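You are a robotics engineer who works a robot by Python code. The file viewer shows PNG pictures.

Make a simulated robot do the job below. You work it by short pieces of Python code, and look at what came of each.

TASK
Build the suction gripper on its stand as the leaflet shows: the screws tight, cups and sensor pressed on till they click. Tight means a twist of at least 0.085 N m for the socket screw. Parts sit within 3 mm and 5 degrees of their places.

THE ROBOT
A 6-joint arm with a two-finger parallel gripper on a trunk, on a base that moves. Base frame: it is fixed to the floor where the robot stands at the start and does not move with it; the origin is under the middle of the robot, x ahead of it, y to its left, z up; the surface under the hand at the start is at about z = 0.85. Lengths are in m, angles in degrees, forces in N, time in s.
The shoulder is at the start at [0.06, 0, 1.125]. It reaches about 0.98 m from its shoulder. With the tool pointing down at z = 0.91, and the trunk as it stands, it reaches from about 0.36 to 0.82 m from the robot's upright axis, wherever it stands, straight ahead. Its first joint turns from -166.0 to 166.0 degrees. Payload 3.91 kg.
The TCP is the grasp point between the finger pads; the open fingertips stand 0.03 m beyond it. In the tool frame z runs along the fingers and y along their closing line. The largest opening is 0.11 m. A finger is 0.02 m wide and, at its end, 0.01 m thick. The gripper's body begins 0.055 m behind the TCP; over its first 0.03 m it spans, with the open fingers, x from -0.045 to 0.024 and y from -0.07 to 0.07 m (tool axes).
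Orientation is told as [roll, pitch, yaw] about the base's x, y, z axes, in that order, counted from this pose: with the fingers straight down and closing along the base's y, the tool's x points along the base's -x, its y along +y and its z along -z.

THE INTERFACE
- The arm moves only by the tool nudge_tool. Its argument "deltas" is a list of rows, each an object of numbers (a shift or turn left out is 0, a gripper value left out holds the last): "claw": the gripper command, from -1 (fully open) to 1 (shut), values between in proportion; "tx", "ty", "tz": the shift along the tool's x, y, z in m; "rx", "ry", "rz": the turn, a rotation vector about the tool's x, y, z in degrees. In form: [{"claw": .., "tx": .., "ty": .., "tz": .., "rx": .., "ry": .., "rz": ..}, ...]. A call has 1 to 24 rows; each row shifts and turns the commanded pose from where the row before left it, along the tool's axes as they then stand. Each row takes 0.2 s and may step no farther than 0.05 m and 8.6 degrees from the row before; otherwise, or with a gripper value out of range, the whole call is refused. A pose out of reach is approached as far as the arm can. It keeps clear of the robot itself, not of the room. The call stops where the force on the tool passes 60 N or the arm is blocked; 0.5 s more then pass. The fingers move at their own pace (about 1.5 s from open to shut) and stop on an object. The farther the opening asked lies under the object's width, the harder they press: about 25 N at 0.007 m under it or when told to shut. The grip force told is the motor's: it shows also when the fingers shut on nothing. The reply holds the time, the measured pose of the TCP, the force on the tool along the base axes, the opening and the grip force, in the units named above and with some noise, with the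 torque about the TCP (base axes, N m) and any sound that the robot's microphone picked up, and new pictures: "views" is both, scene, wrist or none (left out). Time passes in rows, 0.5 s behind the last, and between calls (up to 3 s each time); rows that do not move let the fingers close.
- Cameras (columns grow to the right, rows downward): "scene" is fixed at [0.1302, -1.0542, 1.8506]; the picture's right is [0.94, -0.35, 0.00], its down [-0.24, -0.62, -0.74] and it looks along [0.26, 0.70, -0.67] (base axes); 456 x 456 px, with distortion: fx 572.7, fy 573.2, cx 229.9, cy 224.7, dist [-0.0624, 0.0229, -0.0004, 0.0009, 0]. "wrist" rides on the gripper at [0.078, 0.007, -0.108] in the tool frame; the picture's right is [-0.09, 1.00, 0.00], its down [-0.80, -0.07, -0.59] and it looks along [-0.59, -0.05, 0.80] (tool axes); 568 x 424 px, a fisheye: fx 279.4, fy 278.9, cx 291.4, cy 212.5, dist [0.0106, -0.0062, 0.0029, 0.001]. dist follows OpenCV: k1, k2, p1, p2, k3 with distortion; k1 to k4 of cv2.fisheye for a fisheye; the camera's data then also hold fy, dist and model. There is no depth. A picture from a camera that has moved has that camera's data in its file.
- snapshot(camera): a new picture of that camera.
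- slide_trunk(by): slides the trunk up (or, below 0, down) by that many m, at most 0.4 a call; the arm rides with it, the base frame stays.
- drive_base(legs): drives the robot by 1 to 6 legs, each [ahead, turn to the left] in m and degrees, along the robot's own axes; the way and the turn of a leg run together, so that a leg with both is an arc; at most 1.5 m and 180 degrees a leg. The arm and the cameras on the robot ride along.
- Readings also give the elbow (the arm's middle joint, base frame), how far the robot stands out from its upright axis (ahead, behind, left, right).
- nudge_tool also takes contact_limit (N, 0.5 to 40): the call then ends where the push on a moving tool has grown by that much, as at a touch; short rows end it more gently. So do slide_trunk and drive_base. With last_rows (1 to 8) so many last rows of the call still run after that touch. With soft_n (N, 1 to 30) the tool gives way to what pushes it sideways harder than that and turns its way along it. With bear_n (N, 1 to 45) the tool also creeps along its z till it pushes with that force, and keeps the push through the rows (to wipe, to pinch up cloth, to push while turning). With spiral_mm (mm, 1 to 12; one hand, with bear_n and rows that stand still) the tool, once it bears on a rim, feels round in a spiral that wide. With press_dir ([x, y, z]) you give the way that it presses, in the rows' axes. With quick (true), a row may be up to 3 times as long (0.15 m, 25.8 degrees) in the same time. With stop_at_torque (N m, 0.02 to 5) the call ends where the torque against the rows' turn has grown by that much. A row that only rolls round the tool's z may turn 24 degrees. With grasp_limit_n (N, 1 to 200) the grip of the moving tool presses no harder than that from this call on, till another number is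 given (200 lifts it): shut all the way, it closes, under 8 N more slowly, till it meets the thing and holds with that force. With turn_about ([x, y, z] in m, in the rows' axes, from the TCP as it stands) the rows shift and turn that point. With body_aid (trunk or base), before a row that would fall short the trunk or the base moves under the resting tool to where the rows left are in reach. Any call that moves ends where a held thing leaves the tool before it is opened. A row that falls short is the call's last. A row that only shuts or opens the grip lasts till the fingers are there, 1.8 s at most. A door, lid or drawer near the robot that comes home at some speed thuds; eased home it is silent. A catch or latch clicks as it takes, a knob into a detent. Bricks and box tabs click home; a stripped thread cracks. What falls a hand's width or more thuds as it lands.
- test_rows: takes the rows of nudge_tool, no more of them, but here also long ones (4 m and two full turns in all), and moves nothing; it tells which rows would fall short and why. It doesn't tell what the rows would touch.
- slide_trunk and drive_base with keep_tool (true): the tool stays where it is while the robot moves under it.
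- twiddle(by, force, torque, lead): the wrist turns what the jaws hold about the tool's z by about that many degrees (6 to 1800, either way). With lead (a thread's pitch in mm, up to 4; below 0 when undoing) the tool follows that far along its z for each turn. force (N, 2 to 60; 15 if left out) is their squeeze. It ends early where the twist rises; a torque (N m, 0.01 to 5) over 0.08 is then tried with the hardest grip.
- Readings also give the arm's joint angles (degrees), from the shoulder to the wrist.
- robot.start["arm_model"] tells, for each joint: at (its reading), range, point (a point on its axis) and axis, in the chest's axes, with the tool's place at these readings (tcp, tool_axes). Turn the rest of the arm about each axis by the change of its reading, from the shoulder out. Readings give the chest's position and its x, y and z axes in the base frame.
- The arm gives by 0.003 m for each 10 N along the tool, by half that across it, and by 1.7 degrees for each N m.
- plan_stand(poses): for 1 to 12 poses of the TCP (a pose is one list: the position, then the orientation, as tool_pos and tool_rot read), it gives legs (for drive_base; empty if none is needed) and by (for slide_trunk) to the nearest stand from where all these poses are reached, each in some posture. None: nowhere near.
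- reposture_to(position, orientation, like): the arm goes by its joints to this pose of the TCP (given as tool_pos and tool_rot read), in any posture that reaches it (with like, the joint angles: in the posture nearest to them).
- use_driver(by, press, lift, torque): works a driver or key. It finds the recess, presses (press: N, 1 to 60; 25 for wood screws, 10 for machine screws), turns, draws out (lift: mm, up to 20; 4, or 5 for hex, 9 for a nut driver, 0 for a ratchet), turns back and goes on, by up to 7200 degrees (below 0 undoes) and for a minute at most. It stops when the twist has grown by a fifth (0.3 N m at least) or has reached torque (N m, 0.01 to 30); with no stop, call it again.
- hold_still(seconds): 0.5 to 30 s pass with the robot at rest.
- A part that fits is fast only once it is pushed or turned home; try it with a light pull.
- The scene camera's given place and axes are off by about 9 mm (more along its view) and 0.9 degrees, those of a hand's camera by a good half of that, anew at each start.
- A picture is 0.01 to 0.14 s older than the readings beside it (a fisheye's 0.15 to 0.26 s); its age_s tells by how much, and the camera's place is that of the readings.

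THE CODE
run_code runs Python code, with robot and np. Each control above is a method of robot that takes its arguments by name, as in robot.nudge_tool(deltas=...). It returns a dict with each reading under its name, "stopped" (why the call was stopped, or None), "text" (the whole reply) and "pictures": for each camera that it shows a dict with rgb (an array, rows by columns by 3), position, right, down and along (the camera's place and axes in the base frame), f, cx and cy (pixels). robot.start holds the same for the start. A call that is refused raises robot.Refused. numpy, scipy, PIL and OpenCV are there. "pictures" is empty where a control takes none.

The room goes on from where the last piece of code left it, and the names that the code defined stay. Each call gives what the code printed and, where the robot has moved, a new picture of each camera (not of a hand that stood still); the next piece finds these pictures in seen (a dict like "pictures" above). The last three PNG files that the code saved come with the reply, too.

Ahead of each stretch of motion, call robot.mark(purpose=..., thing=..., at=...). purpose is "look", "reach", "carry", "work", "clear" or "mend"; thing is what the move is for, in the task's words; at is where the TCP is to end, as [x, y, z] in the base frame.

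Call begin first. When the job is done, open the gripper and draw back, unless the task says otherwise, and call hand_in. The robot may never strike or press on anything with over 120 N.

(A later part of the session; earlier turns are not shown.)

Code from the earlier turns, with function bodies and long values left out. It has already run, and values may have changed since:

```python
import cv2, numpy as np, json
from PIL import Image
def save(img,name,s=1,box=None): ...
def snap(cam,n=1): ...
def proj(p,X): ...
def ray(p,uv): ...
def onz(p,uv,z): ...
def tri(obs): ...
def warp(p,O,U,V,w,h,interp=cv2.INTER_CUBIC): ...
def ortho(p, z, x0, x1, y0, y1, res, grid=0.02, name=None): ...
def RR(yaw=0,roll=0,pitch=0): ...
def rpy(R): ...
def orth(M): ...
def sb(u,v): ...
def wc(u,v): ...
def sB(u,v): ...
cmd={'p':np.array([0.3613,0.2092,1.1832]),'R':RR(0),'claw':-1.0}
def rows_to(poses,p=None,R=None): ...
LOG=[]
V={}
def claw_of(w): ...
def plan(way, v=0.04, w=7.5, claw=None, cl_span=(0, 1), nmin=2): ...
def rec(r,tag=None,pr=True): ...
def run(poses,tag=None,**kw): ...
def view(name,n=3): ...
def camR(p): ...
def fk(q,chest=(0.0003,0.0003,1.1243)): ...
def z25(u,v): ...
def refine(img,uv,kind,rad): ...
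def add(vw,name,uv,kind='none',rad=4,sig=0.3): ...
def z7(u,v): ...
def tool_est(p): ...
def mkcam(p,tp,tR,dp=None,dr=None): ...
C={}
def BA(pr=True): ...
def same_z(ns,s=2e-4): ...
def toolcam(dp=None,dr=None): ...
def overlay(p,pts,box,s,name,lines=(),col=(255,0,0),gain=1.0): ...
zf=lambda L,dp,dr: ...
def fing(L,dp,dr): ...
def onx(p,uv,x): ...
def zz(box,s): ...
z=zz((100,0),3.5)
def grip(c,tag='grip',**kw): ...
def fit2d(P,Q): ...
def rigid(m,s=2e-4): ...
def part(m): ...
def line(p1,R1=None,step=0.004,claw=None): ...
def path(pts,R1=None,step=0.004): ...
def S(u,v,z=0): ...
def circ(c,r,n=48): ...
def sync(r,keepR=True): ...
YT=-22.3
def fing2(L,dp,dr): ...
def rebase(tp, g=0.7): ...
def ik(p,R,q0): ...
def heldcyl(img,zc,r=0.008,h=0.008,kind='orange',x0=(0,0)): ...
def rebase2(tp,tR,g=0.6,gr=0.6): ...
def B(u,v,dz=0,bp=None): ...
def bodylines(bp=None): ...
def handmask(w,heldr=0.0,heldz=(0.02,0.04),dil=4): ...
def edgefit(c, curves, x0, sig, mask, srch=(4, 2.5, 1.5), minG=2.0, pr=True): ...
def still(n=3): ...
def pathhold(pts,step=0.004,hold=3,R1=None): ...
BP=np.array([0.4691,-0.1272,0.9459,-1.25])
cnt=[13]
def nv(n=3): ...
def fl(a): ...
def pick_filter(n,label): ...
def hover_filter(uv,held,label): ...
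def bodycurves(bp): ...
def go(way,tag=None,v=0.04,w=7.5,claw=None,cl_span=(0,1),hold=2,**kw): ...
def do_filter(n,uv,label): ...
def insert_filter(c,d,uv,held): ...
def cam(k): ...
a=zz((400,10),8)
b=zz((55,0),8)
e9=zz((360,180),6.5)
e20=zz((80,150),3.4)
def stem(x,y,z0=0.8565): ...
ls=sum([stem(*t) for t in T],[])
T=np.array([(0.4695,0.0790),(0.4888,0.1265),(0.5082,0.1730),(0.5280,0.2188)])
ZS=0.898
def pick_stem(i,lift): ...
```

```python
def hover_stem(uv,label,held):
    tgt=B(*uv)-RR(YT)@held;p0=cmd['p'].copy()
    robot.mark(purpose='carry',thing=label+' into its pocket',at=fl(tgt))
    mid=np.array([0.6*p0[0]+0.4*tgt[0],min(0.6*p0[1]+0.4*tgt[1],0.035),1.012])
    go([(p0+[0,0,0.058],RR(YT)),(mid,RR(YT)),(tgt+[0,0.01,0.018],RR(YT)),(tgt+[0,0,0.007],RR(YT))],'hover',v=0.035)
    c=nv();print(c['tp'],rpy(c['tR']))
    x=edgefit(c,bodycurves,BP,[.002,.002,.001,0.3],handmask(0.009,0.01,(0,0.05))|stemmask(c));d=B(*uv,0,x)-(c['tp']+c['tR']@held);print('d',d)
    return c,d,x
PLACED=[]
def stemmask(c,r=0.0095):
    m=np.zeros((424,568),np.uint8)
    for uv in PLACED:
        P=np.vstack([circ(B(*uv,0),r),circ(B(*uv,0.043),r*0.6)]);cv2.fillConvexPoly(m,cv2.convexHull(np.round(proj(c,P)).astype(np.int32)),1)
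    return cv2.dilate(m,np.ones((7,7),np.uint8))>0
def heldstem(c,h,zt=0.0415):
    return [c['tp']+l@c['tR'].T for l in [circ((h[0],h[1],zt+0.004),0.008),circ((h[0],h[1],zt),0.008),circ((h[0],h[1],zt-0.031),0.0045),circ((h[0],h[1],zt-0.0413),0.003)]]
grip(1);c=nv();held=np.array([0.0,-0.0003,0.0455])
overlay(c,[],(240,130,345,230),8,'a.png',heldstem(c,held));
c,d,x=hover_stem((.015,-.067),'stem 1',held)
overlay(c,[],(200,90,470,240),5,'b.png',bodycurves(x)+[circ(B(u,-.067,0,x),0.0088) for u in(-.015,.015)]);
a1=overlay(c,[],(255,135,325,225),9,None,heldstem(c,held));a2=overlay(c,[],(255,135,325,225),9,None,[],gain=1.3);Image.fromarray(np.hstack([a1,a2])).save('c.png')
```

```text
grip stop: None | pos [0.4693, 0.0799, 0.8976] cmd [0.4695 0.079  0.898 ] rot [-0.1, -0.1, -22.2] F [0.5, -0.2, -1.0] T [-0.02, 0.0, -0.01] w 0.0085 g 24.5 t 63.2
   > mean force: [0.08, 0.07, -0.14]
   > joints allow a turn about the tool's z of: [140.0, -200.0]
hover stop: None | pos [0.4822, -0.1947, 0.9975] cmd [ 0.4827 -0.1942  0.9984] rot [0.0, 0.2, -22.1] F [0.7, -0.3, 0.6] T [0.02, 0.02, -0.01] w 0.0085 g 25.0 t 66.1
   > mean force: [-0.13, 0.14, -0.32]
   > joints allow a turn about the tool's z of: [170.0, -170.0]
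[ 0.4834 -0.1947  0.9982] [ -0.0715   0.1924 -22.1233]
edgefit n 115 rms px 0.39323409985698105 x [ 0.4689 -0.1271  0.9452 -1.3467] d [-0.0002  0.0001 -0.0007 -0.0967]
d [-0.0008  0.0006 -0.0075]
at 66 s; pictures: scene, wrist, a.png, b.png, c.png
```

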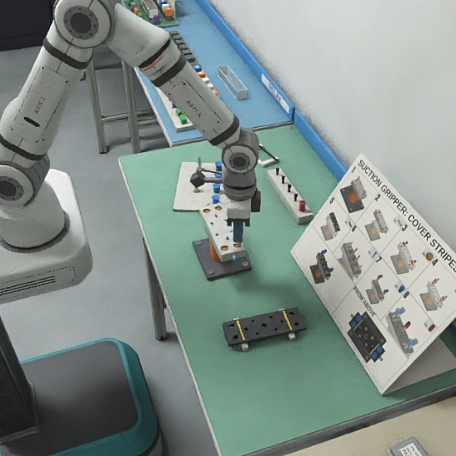

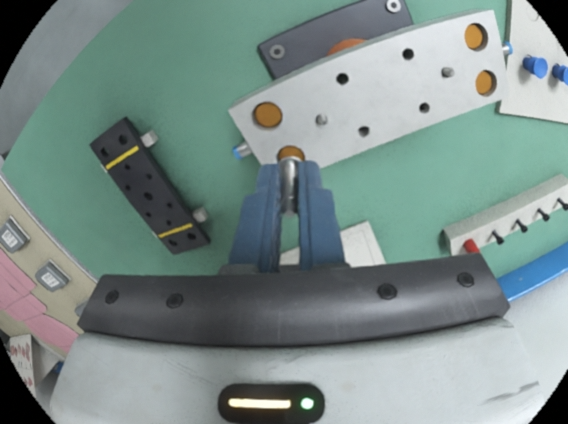

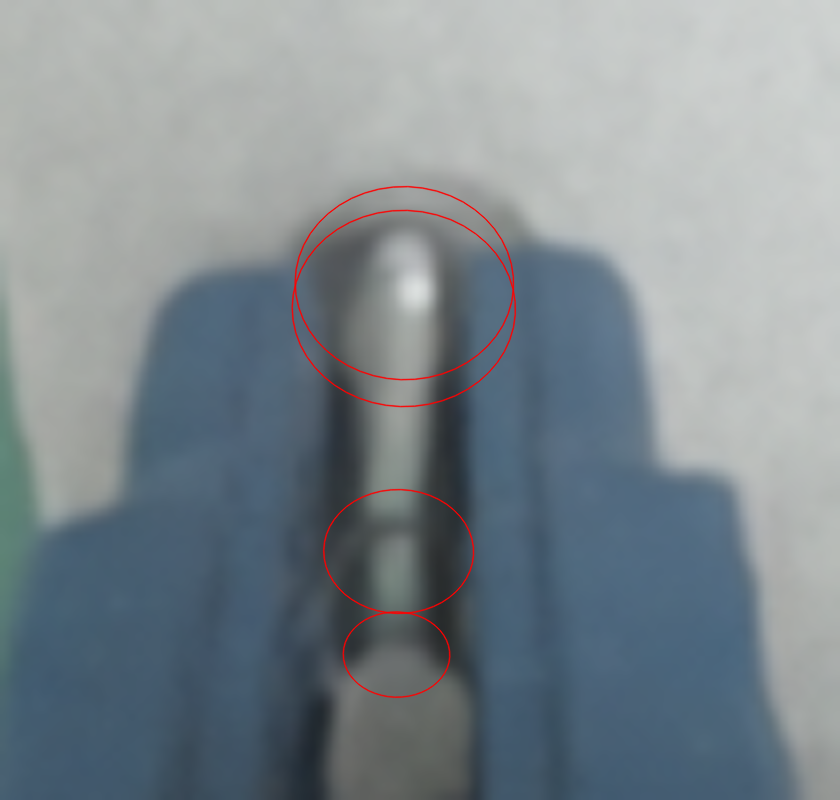

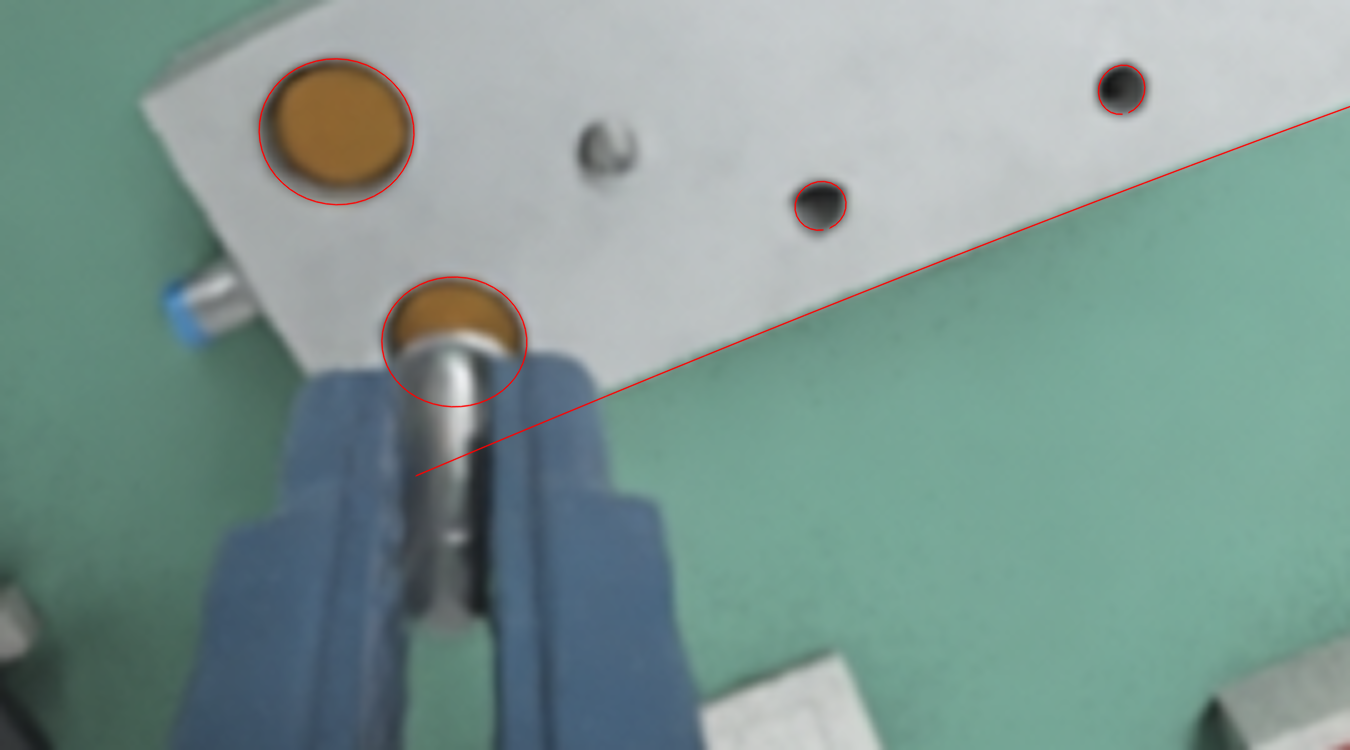

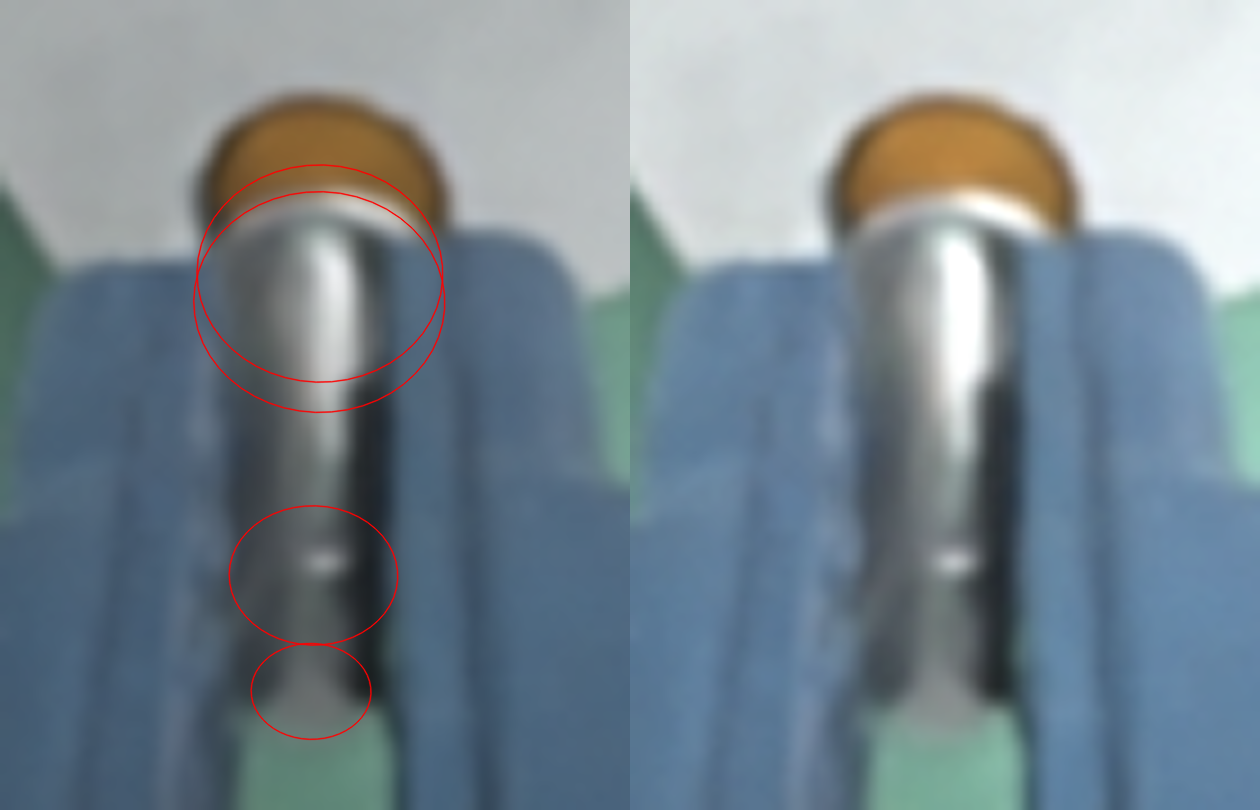

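```python
ch=c;dh=d;xh=x
def stem(x,y,z0=0.8565):
    return [circ((x,y,z0),0.008),circ((x,y,z0+0.031),0.0045),circ((x,y,z0+0.0413),0.003)]
ls=sum([stem(*t) for t in T],[])
overlay(cam('v30'),[],(350,135,560,215),6.5,'a.png',ls);
overlay(cam('v25'),[],(150,0,560,140),3.3,'b.png',ls);
save(V['v30']['rgb'],'c.png',6.5,(350,135,560,215))
```

```text
at 66 s; pictures: a.png, b.png, c.png
```

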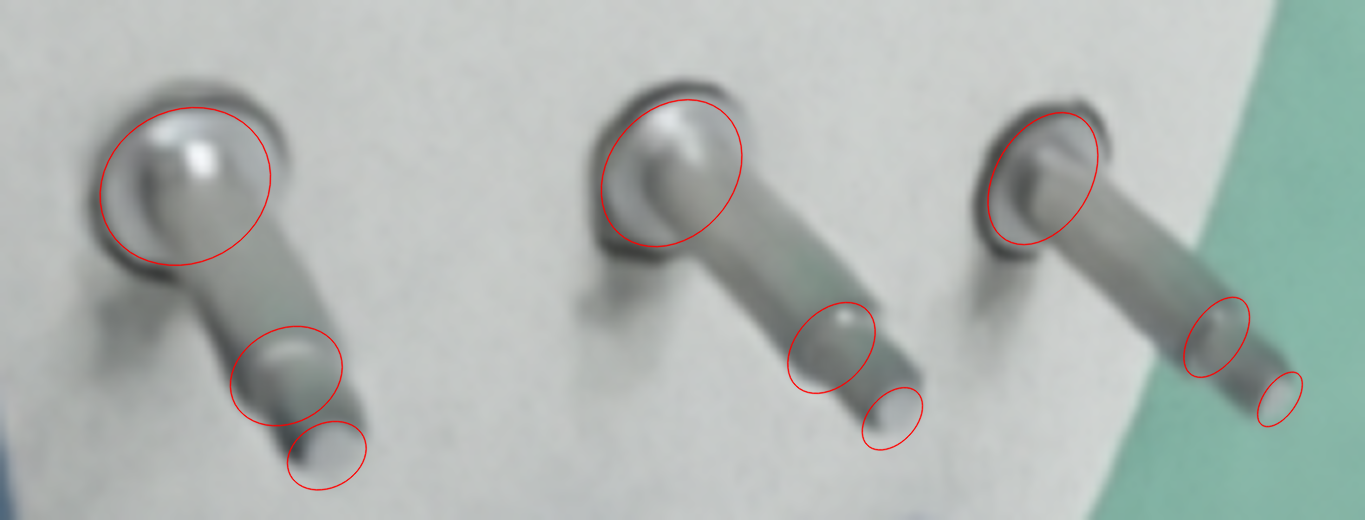

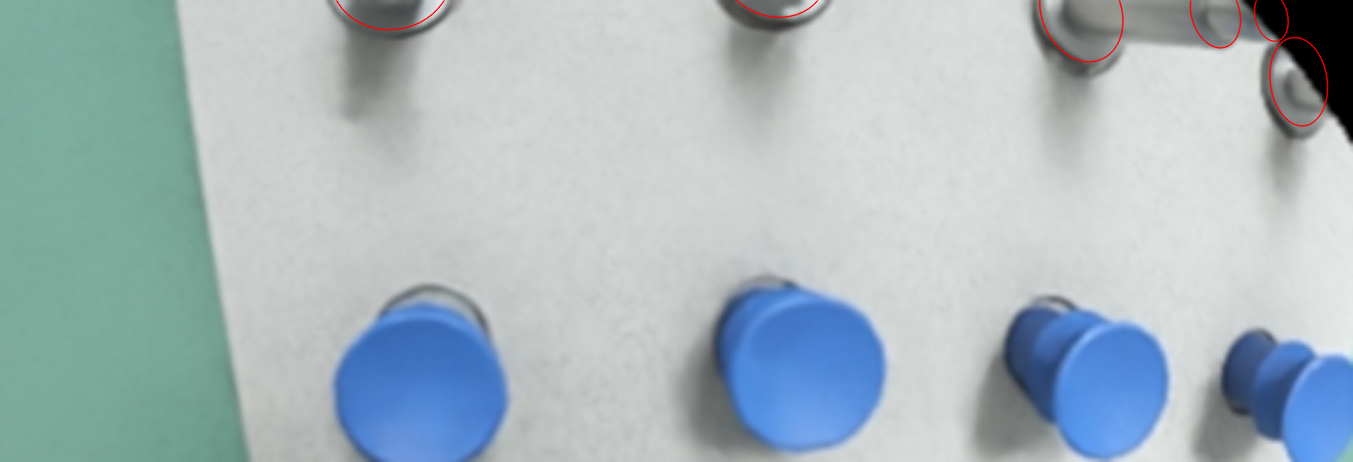

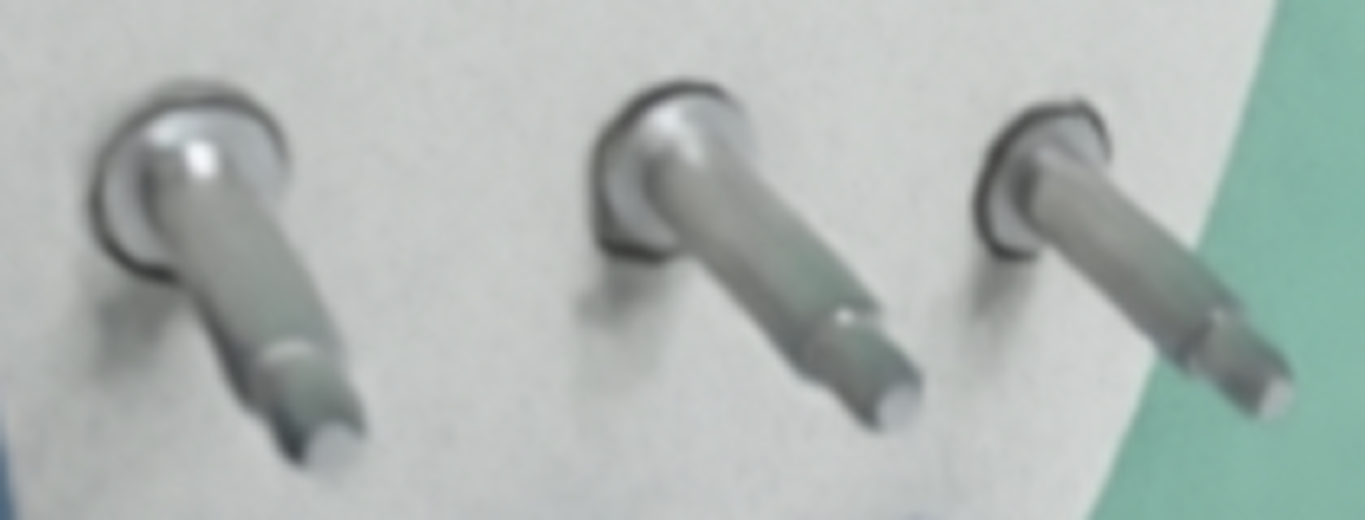

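```python
def insert_stem(c,x,uv,held,depth=0.0032):
    d=B(*uv,0,x)-(c['tp']+c['tR']@held);et=c['tp']-cmd['p'];d[:2]+=0.35*et[:2];print('d',d)
    p0=cmd['p'].copy();dz=(0.9459+held[2]-depth)-(0.35*c['tp'][2]+0.65*p0[2])
    r=run(pathhold([p0+[d[0],d[1],dz+depth+0.002],p0+[d[0],d[1],dz]],0.003,3),'insert')
    c=nv();x=edgefit(c,bodycurves,BP,[.002,.002,.001,0.3],handmask(0.009,0.01,(0,0.05))|stemmask(c));e=B(*uv,0,x)-(c['tp']+c['tR']@held);print(c['tp'],'left',e)
    a1=overlay(c,[],(255,135,325,225),9,None,[circ(B(*uv,0,x),0.0088)]);a2=overlay(c,[],(255,135,325,225),9,None,[],gain=1.3);Image.fromarray(np.hstack([a1,a2])).save('a.png')
    return c,e,np.array(r['mean force'])
held=np.array([-0.0012,-0.0005,0.045])
c,e,F=insert_stem(ch,xh,(.015,-.067),held)
```

```text
d [-0.0016  0.001  -0.008 ]
insert stop: None | pos [0.4828, -0.1941, 0.9863] cmd [ 0.4811 -0.1932  0.9878] rot [0.0, 0.2, -22.2] F [-0.5, -0.4, -0.2] T [-0.03, 0.01, -0.01] w 0.0085 g 25.2 t 67.6
   > mean force: [-0.08, -0.29, -0.35]
   > joints allow a turn about the tool's z of: [170.0, -170.0]
edgefit n 115 rms px 0.5074010444827007 x [ 0.4692 -0.1264  0.9453 -1.3726] d [ 0.0001  0.0008 -0.0006 -0.1226]
[ 0.4821 -0.1933  0.9873] left [-0.0002  0.0004  0.003 ]
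at 68 s; pictures: scene, wrist, a.png
```

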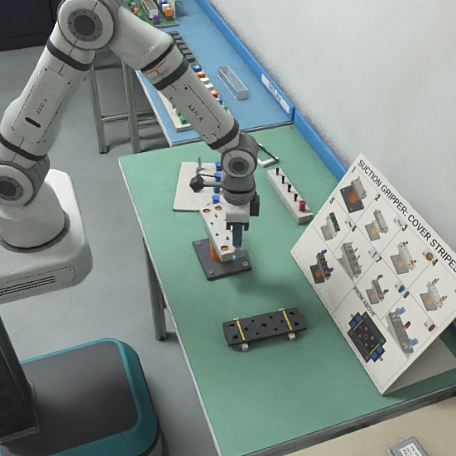

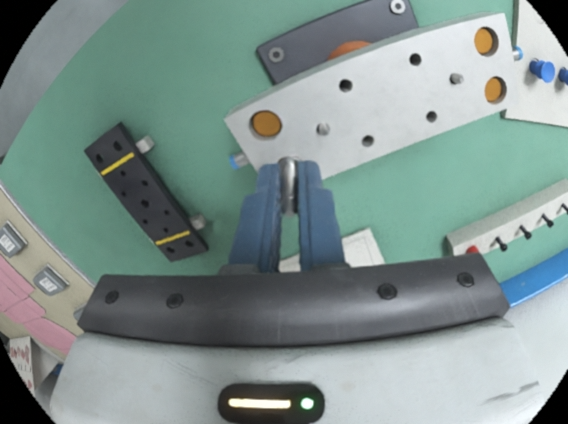

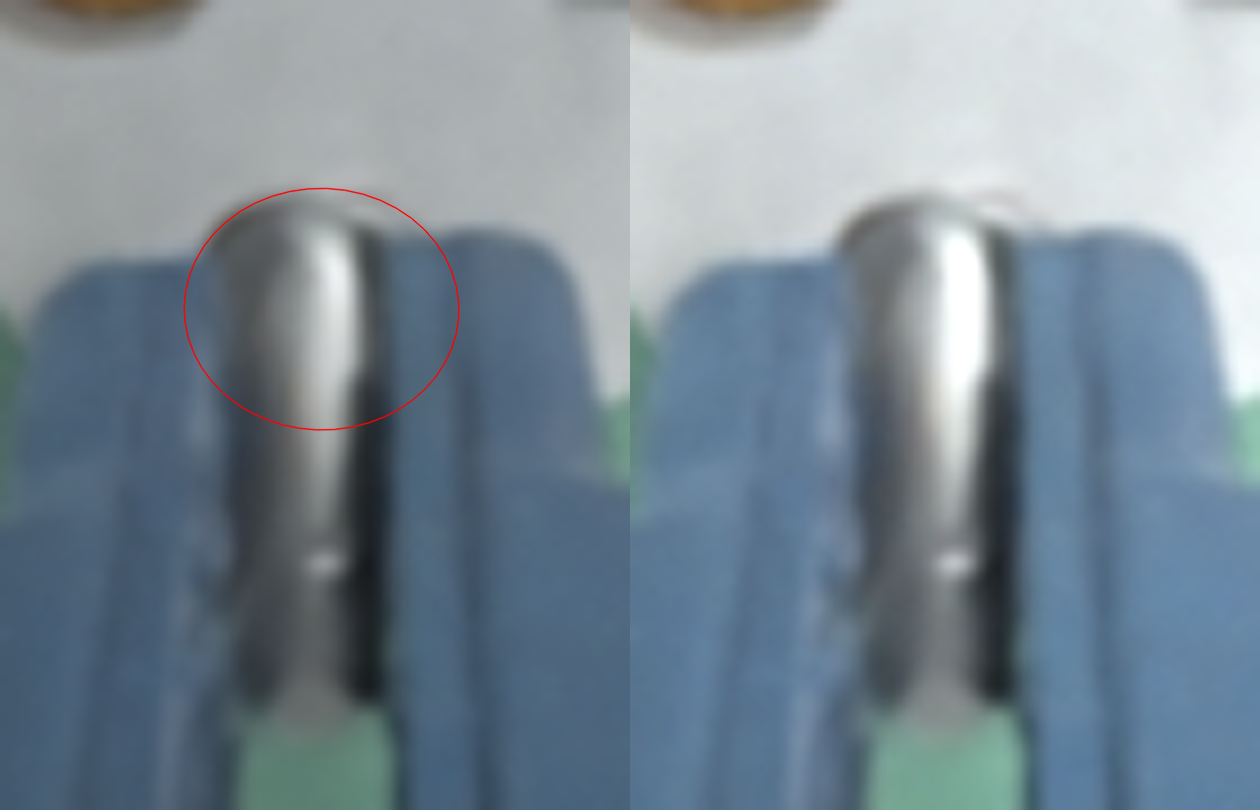

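```python
r=run(pathhold([cmd['p']+[0,0,-0.002]],0.001,3),'seat');c=nv();print(c['tp'])
a1=overlay(c,[],(255,135,325,225),9,None,[]);Image.fromarray(a1).save('a.png')
```

```text
seat stop: None | pos [0.4822, -0.194, 0.9856] cmd [ 0.4811 -0.1932  0.9858] rot [0.0, 0.2, -22.1] F [-0.3, -0.8, 0.2] T [-0.01, -0.01, -0.03] w 0.0085 g 24.7 t 68.9
   > mean force: [-0.02, -0.19, -0.07]
   > joints allow a turn about the tool's z of: [170.0, -170.0]
[ 0.4823 -0.1933  0.986 ]
at 69 s; pictures: scene, wrist, a.png
```

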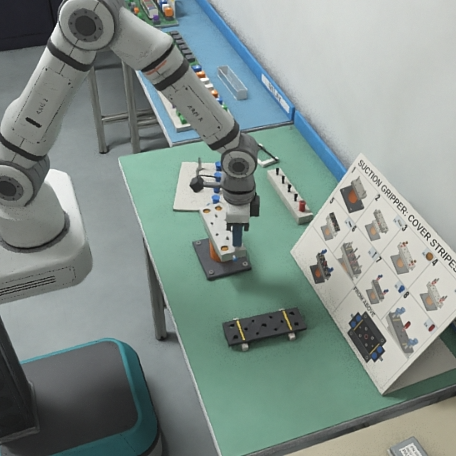

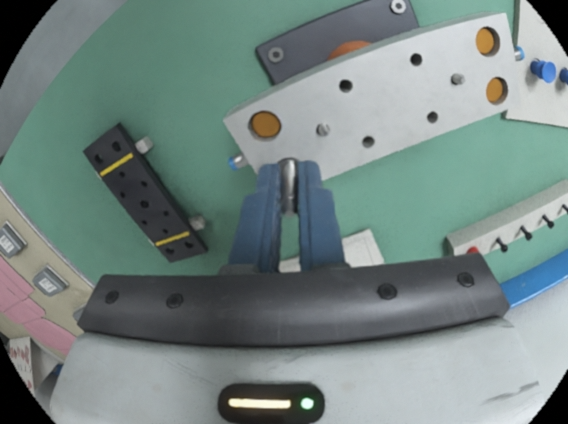

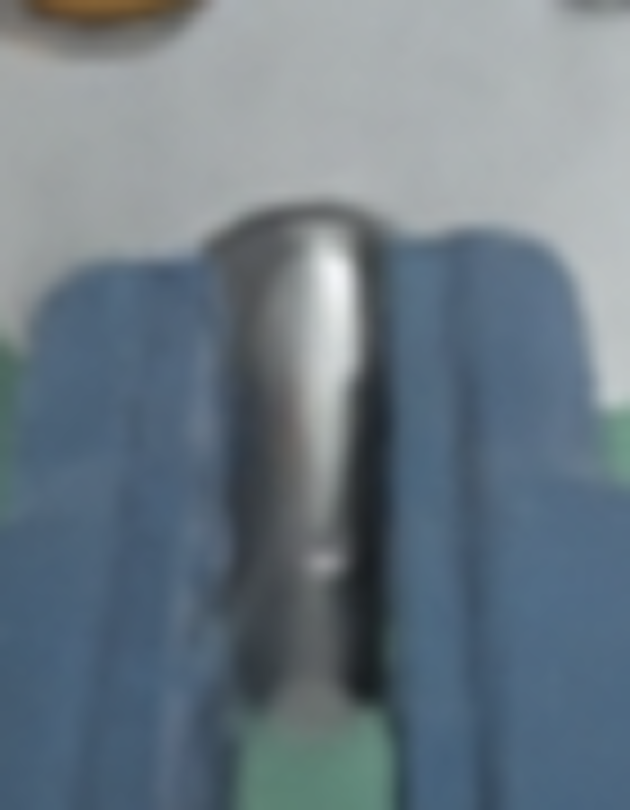

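```python
def stemB(uv,ztop=0.0):
    p=B(*uv);return [circ((p[0],p[1],p[2]),0.0088),circ((p[0],p[1],p[2]+0.0295),0.0045),circ((p[0],p[1],p[2]+0.039),0.003)]
robot.mark(purpose='clear',thing='stem 1 in its pocket',at=fl(cmd['p']+[0,0,0.04]))
grip(claw_of(0.022),'open');c=nv();PLACED.append((.015,-.067))
a1=overlay(c,[],(250,135,330,225),8,None,stemB((.015,-.067)));a2=overlay(c,[],(250,135,330,225),8,None,[],gain=1.3);Image.fromarray(np.hstack([a1,a2])).save('a.png')
```

```text
open stop: None | pos [0.4824, -0.194, 0.9855] cmd [ 0.4811 -0.1932  0.9858] rot [0.0, 0.2, -22.1] F [-0.5, 0.2, 0.0] T [0.0, 0.03, 0.03] w 0.0226 g 0.1 t 69.5
   > mean force: [0.08, 0.0, -0.17]
   > joints allow a turn about the tool's z of: [170.0, -170.0]
at 70 s; pictures: scene, wrist, a.png
```

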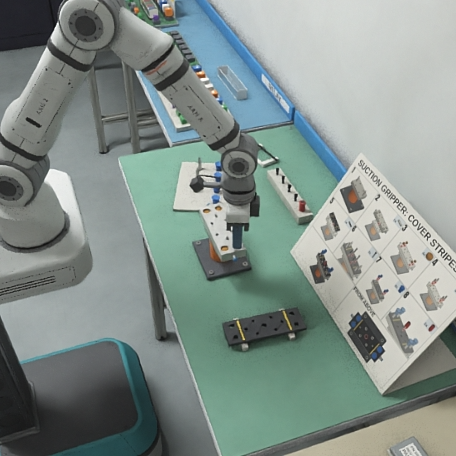

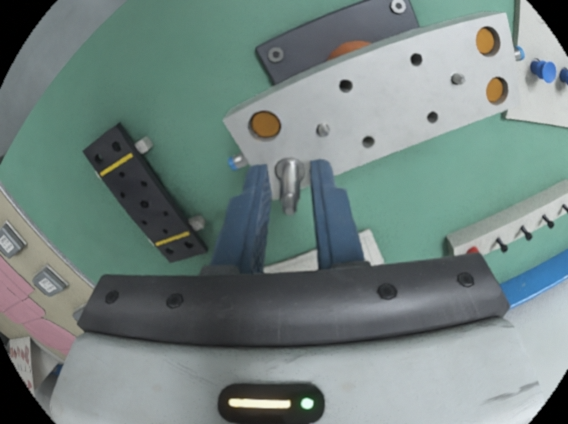

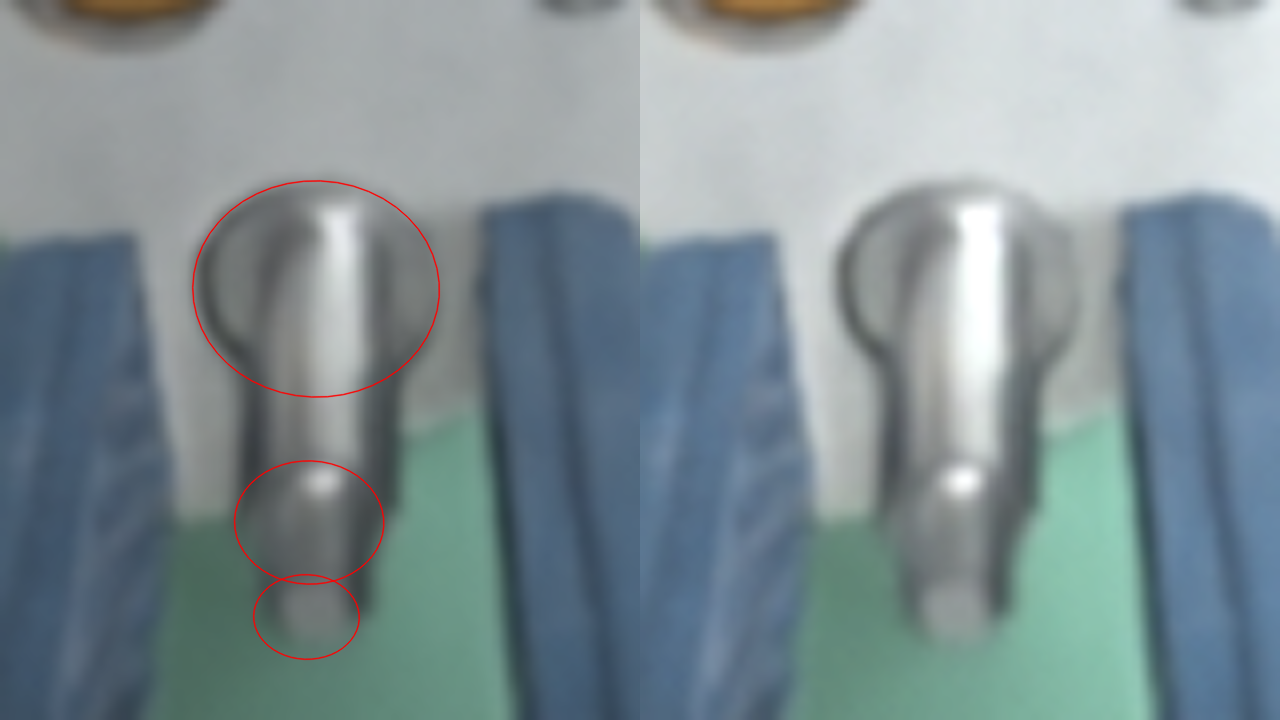

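```python
def flange_row(img):
    f=img[140:170,288:293].astype(float).mean(1);m=f[:,0]-f[:,2];k=m.argmax();h=0.5*(m[k]+np.median(m[-6:]))
    j=k
    while m[j]>h: j+=1
    return 140+j-1+(m[j-1]-h)/(m[j-1]-m[j]),m[k]
ROW0=flange_row(ch['rgb'])[0];print(ROW0)
def do_stem(i,uv):
    label='stem %d'%(i+1)
    c=pick_stem(i,1.025)
    if np.abs(c['tp']-np.r_[T[i],ZS]).max()>0.0025: print('CHECK');return
    grip(1);c=nv();dz=(c['tp'][2]+V['v%d'%(cnt[0]-1)]['cp'][2]*0+tool_est(V['v%d'%(cnt[0]-1)])[0][2])/2-0.8977
    if not 0.007<LOG[-1]['r']['gripper_width']<0.010: print('CHECK');return
    held=np.array([-0.0005,-0.0005,0.043+dz])
    c,d,x=hover_stem(uv,label,held)
    row,pk=flange_row(c['rgb']);held[0]=-0.0009-(row-ROW0)/1600-0.42*dz;print('row',row,pk,'held',held)
    a1=overlay(c,[],(255,135,325,225),9,None,heldstem(c,held,held[2]-0.004));Image.fromarray(a1).save('a.png')
    overlay(c,[],(110,60,470,260),3.7,'b.png',bodycurves(x)+[circ(B(u,v,0,x),0.0088) for u in(-.015,.015) for v in (-.067,.067)]);
    return c,x,held
def finish_stem(i,uv,c,x,held):
    c,e,F=insert_stem(c,x,uv,held,0.004)
    if np.abs(F).max()<2.5 and e[2]>0.0025:
        robot.mark(purpose='clear',thing='stem %d in its pocket'%(i+1),at=fl(cmd['p']+[0,0,0.04]))
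        grip(claw_of(0.022),'open');c=nv();PLACED.append(uv)
        a1=overlay(c,[],(220,100,360,240),5,None,stemB(uv));a2=overlay(c,[],(220,100,360,240),5,None,[],gain=1.3);Image.fromarray(np.hstack([a1,a2])).save('b.png')
o=do_stem(1,(-.015,-.067))
```

```text
155.81439393939394
reach stop: None | pos [0.4869, 0.126, 0.8985] cmd [0.4888 0.1265 0.898 ] rot [0.0, 0.2, -22.2] F [0.2, -0.2, -0.3] T [-0.01, 0.03, -0.03] w 0.0226 g 0.0 t 73.3
   > mean force: [0.24, 0.14, -0.24]
   > joints allow a turn about the tool's z of: [130.0, -210.0]
at [0.4876 0.1258 0.8985] err [-0.0012 -0.0007  0.0005]
grip stop: None | pos [0.4885, 0.1256, 0.9009] cmd [0.4888 0.1265 0.898 ] rot [0.0, 0.2, -22.2] F [-0.7, 0.1, -0.4] T [0.0, -0.03, -0.01] w 0.0087 g 25.2 t 74.3
   > mean force: [-0.25, -0.05, -0.35]
   > joints allow a turn about the tool's z of: [130.0, -210.0]
hover stop: None | pos [0.4543, -0.1931, 0.9975] cmd [ 0.4524 -0.1932  0.9972] rot [0.0, 0.2, -22.1] F [1.2, 0.6, -0.6] T [-0.01, 0.03, -0.02] w 0.0087 g 25.0 t 77.6
   > mean force: [0.03, -0.16, -0.27]
   > joints allow a turn about the tool's z of: [170.0, -170.0]
[ 0.4539 -0.193   0.9979] [ -0.0619   0.2067 -22.1087]
edgefit n 116 rms px 0.3015797926487694 x [ 0.4694 -0.1266  0.9455 -1.3402] d [ 0.0003  0.0006 -0.0004 -0.0902]
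d [-0.0012  0.0005 -0.0082]
row 154.406 80.2 held [-0.0006 -0.0005  0.0443]
at 78 s; pictures: scene, wrist, a.png, b.png
```

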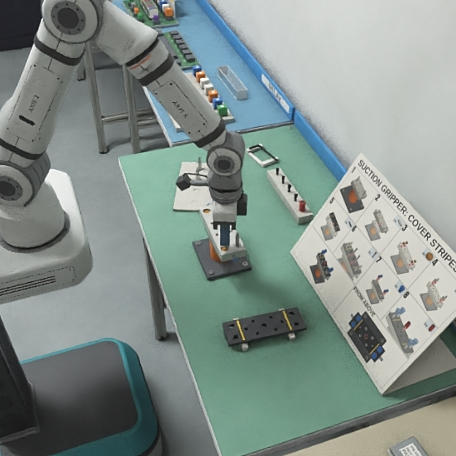

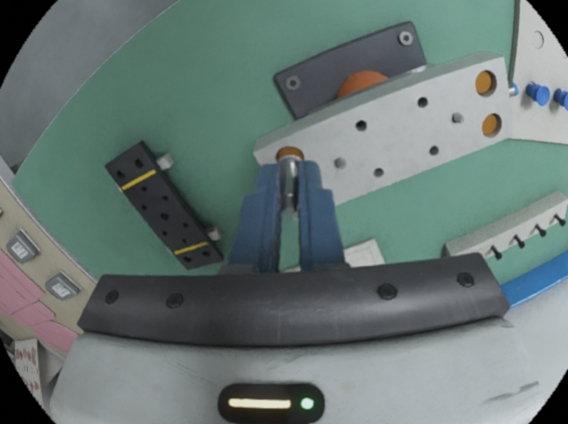

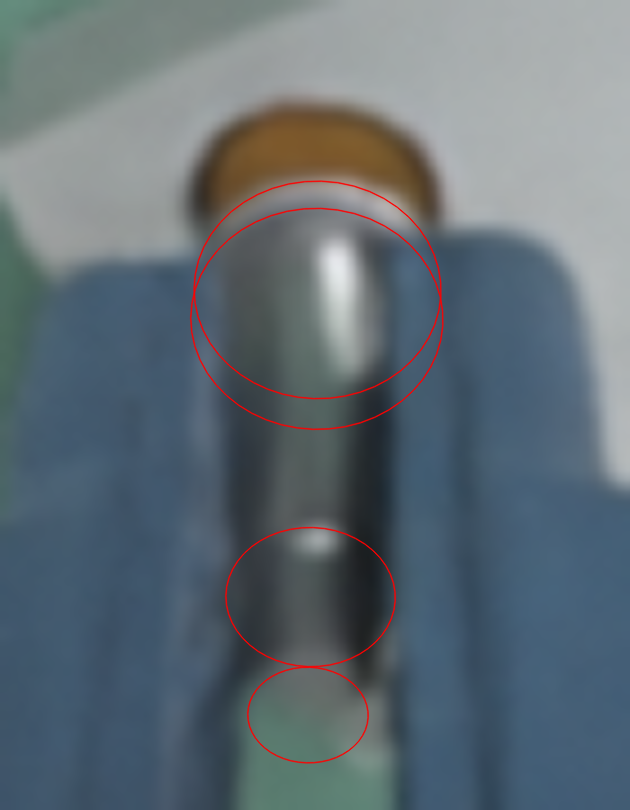

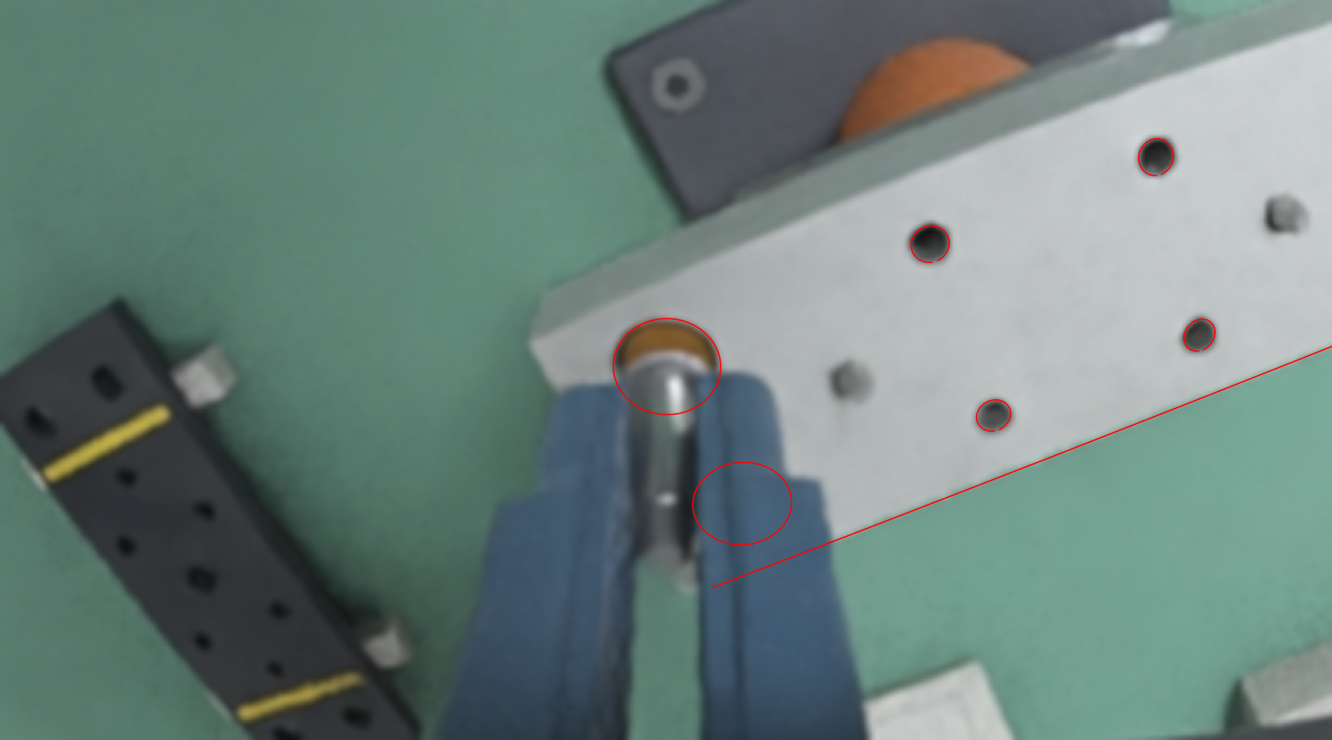

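```python
finish_stem(1,(-.015,-.067),*o)
```

```text
d [-0.0007  0.0006 -0.0082]
insert stop: None | pos [0.4536, -0.1915, 0.9856] cmd [ 0.4517 -0.1926  0.986 ] rot [0.0, 0.2, -22.2] F [0.0, -0.1, -0.1] T [0.01, -0.01, -0.02] w 0.0087 g 24.6 t 79.3
   > mean force: [0.0, -0.19, -0.32]
   > joints allow a turn about the tool's z of: [170.0, -170.0]
edgefit n 116 rms px 0.40784921492965226 x [ 0.4695 -0.1264  0.9456 -1.4955] d [ 0.0004  0.0008 -0.0003 -0.2455]
[ 0.4529 -0.1921  0.9865] left [-0.0004 -0.0002  0.0035]
open stop: None | pos [0.4537, -0.1915, 0.9854] cmd [ 0.4517 -0.1926  0.986 ] rot [0.0, 0.2, -22.2] F [0.2, 0.0, -0.3] T [-0.04, 0.02, 0.02] w 0.0216 g 0.0 t 80.1
   > mean force: [-0.37, 0.05, -0.54]
   > joints allow a turn about the tool's z of: [170.0, -170.0]
at 80 s; pictures: scene, wrist, a.png, b.png
```

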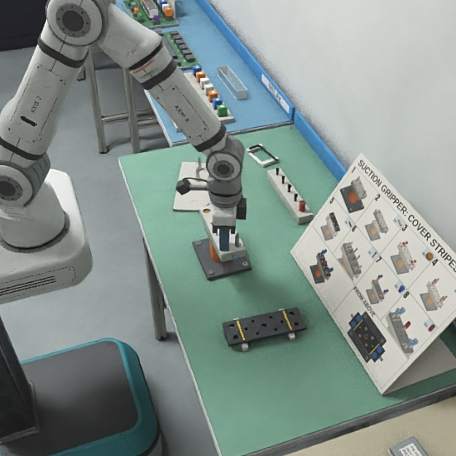

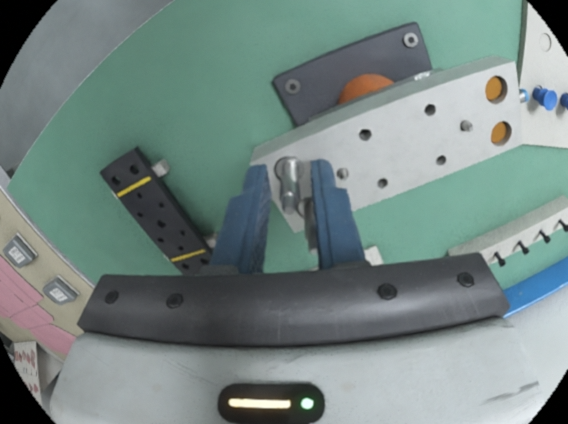

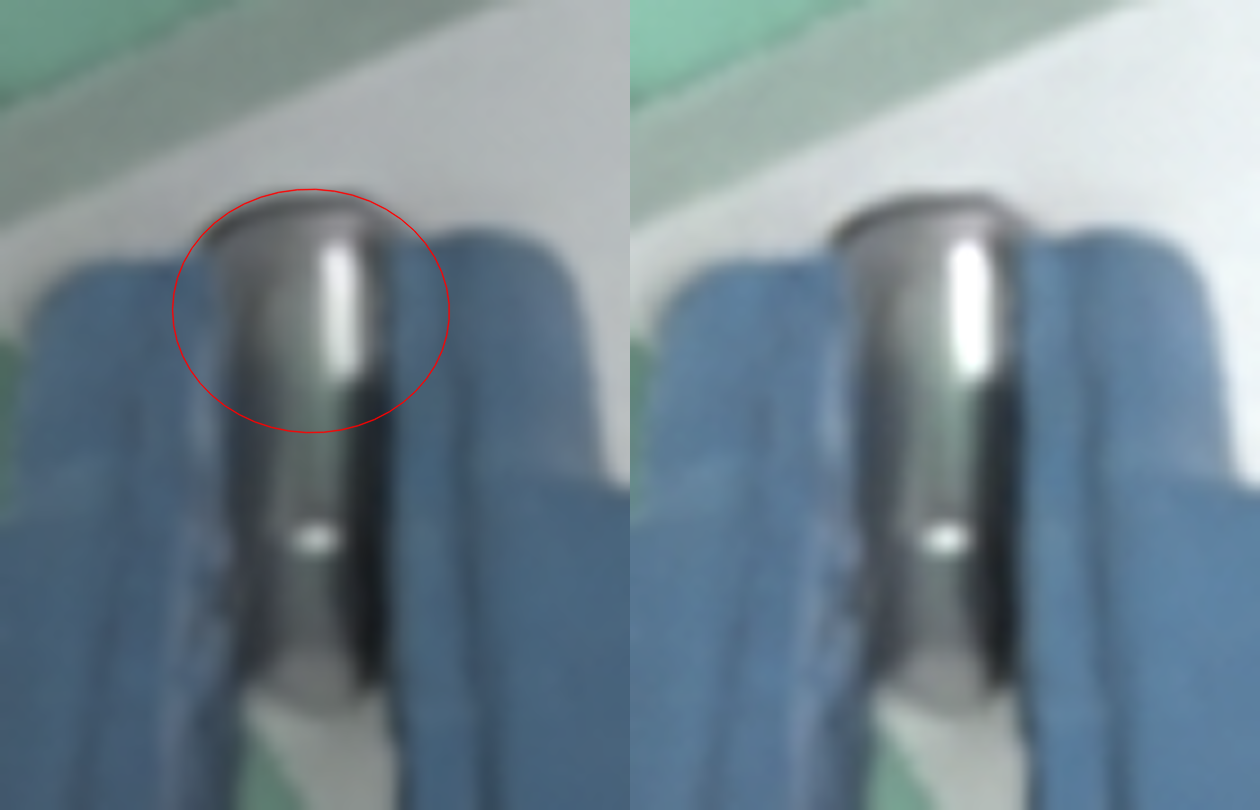

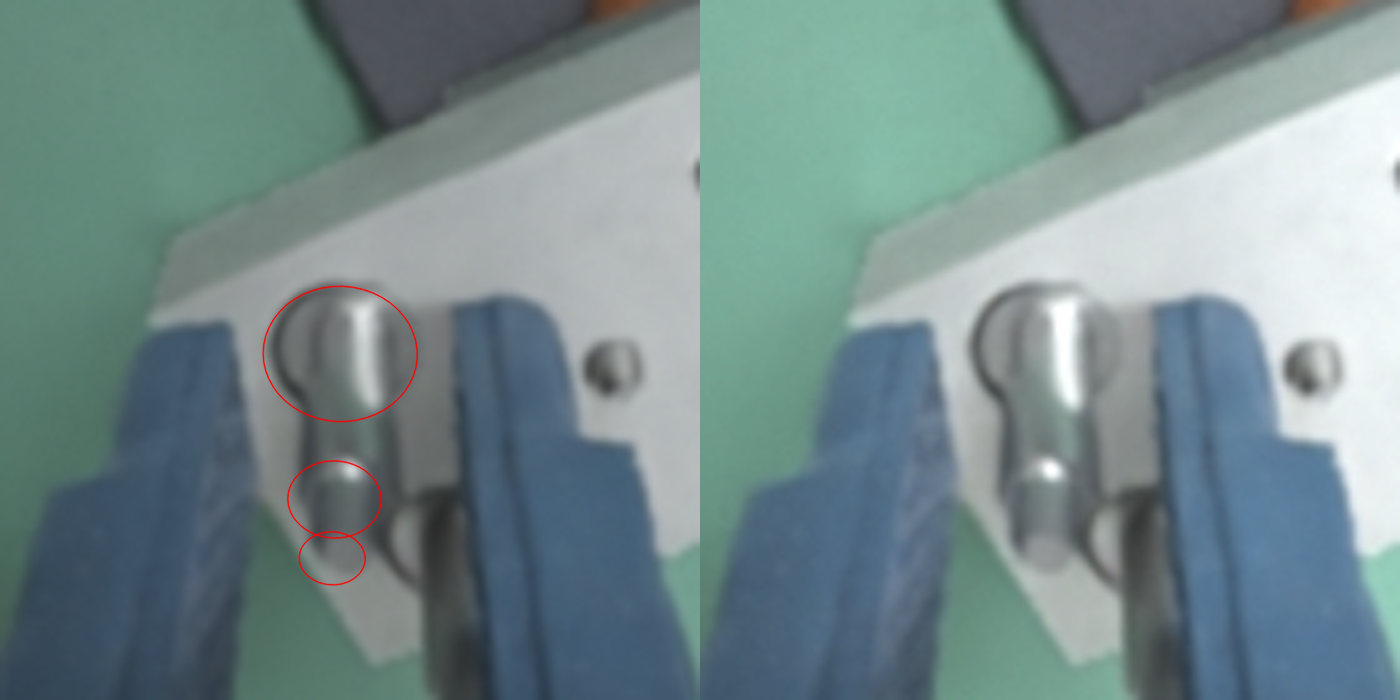

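```python
o=do_stem(2,(.015,.067))
```

```text
reach stop: None | pos [0.5093, 0.1732, 0.898] cmd [0.5082 0.173  0.898 ] rot [0.0, 0.2, -22.2] F [-1.0, -0.2, -0.4] T [0.04, 0.02, 0.0] w 0.0216 g 0.0 t 84.0
   > mean force: [-0.02, -0.2, -0.15]
   > joints allow a turn about the tool's z of: [130.0, -210.0]
at [0.5091 0.1733 0.8976] err [ 0.0009  0.0003 -0.0004]
grip stop: None | pos [0.5085, 0.1726, 0.8985] cmd [0.5082 0.173  0.898 ] rot [0.0, 0.2, -22.2] F [1.1, 0.3, 0.6] T [-0.03, -0.02, 0.01] w 0.0086 g 25.3 t 84.8
   > mean force: [0.43, -0.03, -0.31]
   > joints allow a turn about the tool's z of: [130.0, -210.0]
hover stop: None | pos [0.4853, -0.06, 0.9957] cmd [ 0.4853 -0.0599  0.9963] rot [0.1, 0.1, -22.2] F [0.4, 0.2, -1.0] T [0.01, -0.04, 0.03] w 0.0086 g 25.2 t 87.5
   > mean force: [0.05, -0.09, -0.14]
   > joints allow a turn about the tool's z of: [150.0, -180.0]
[ 0.4857 -0.0596  0.996 ] [  0.0374   0.0973 -22.1873]
edgefit n 107 rms px 0.3409591789110366 x [ 0.4688 -0.1273  0.946  -1.5951] d [-0.0003 -0.0001  0.0001 -0.3451]
d [-0.0003 -0.0005 -0.0066]
row 154.18154761904762 54.39999999999999 held [-0.     -0.0005  0.0434]
at 88 s; pictures: scene, wrist, a.png, b.png
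```

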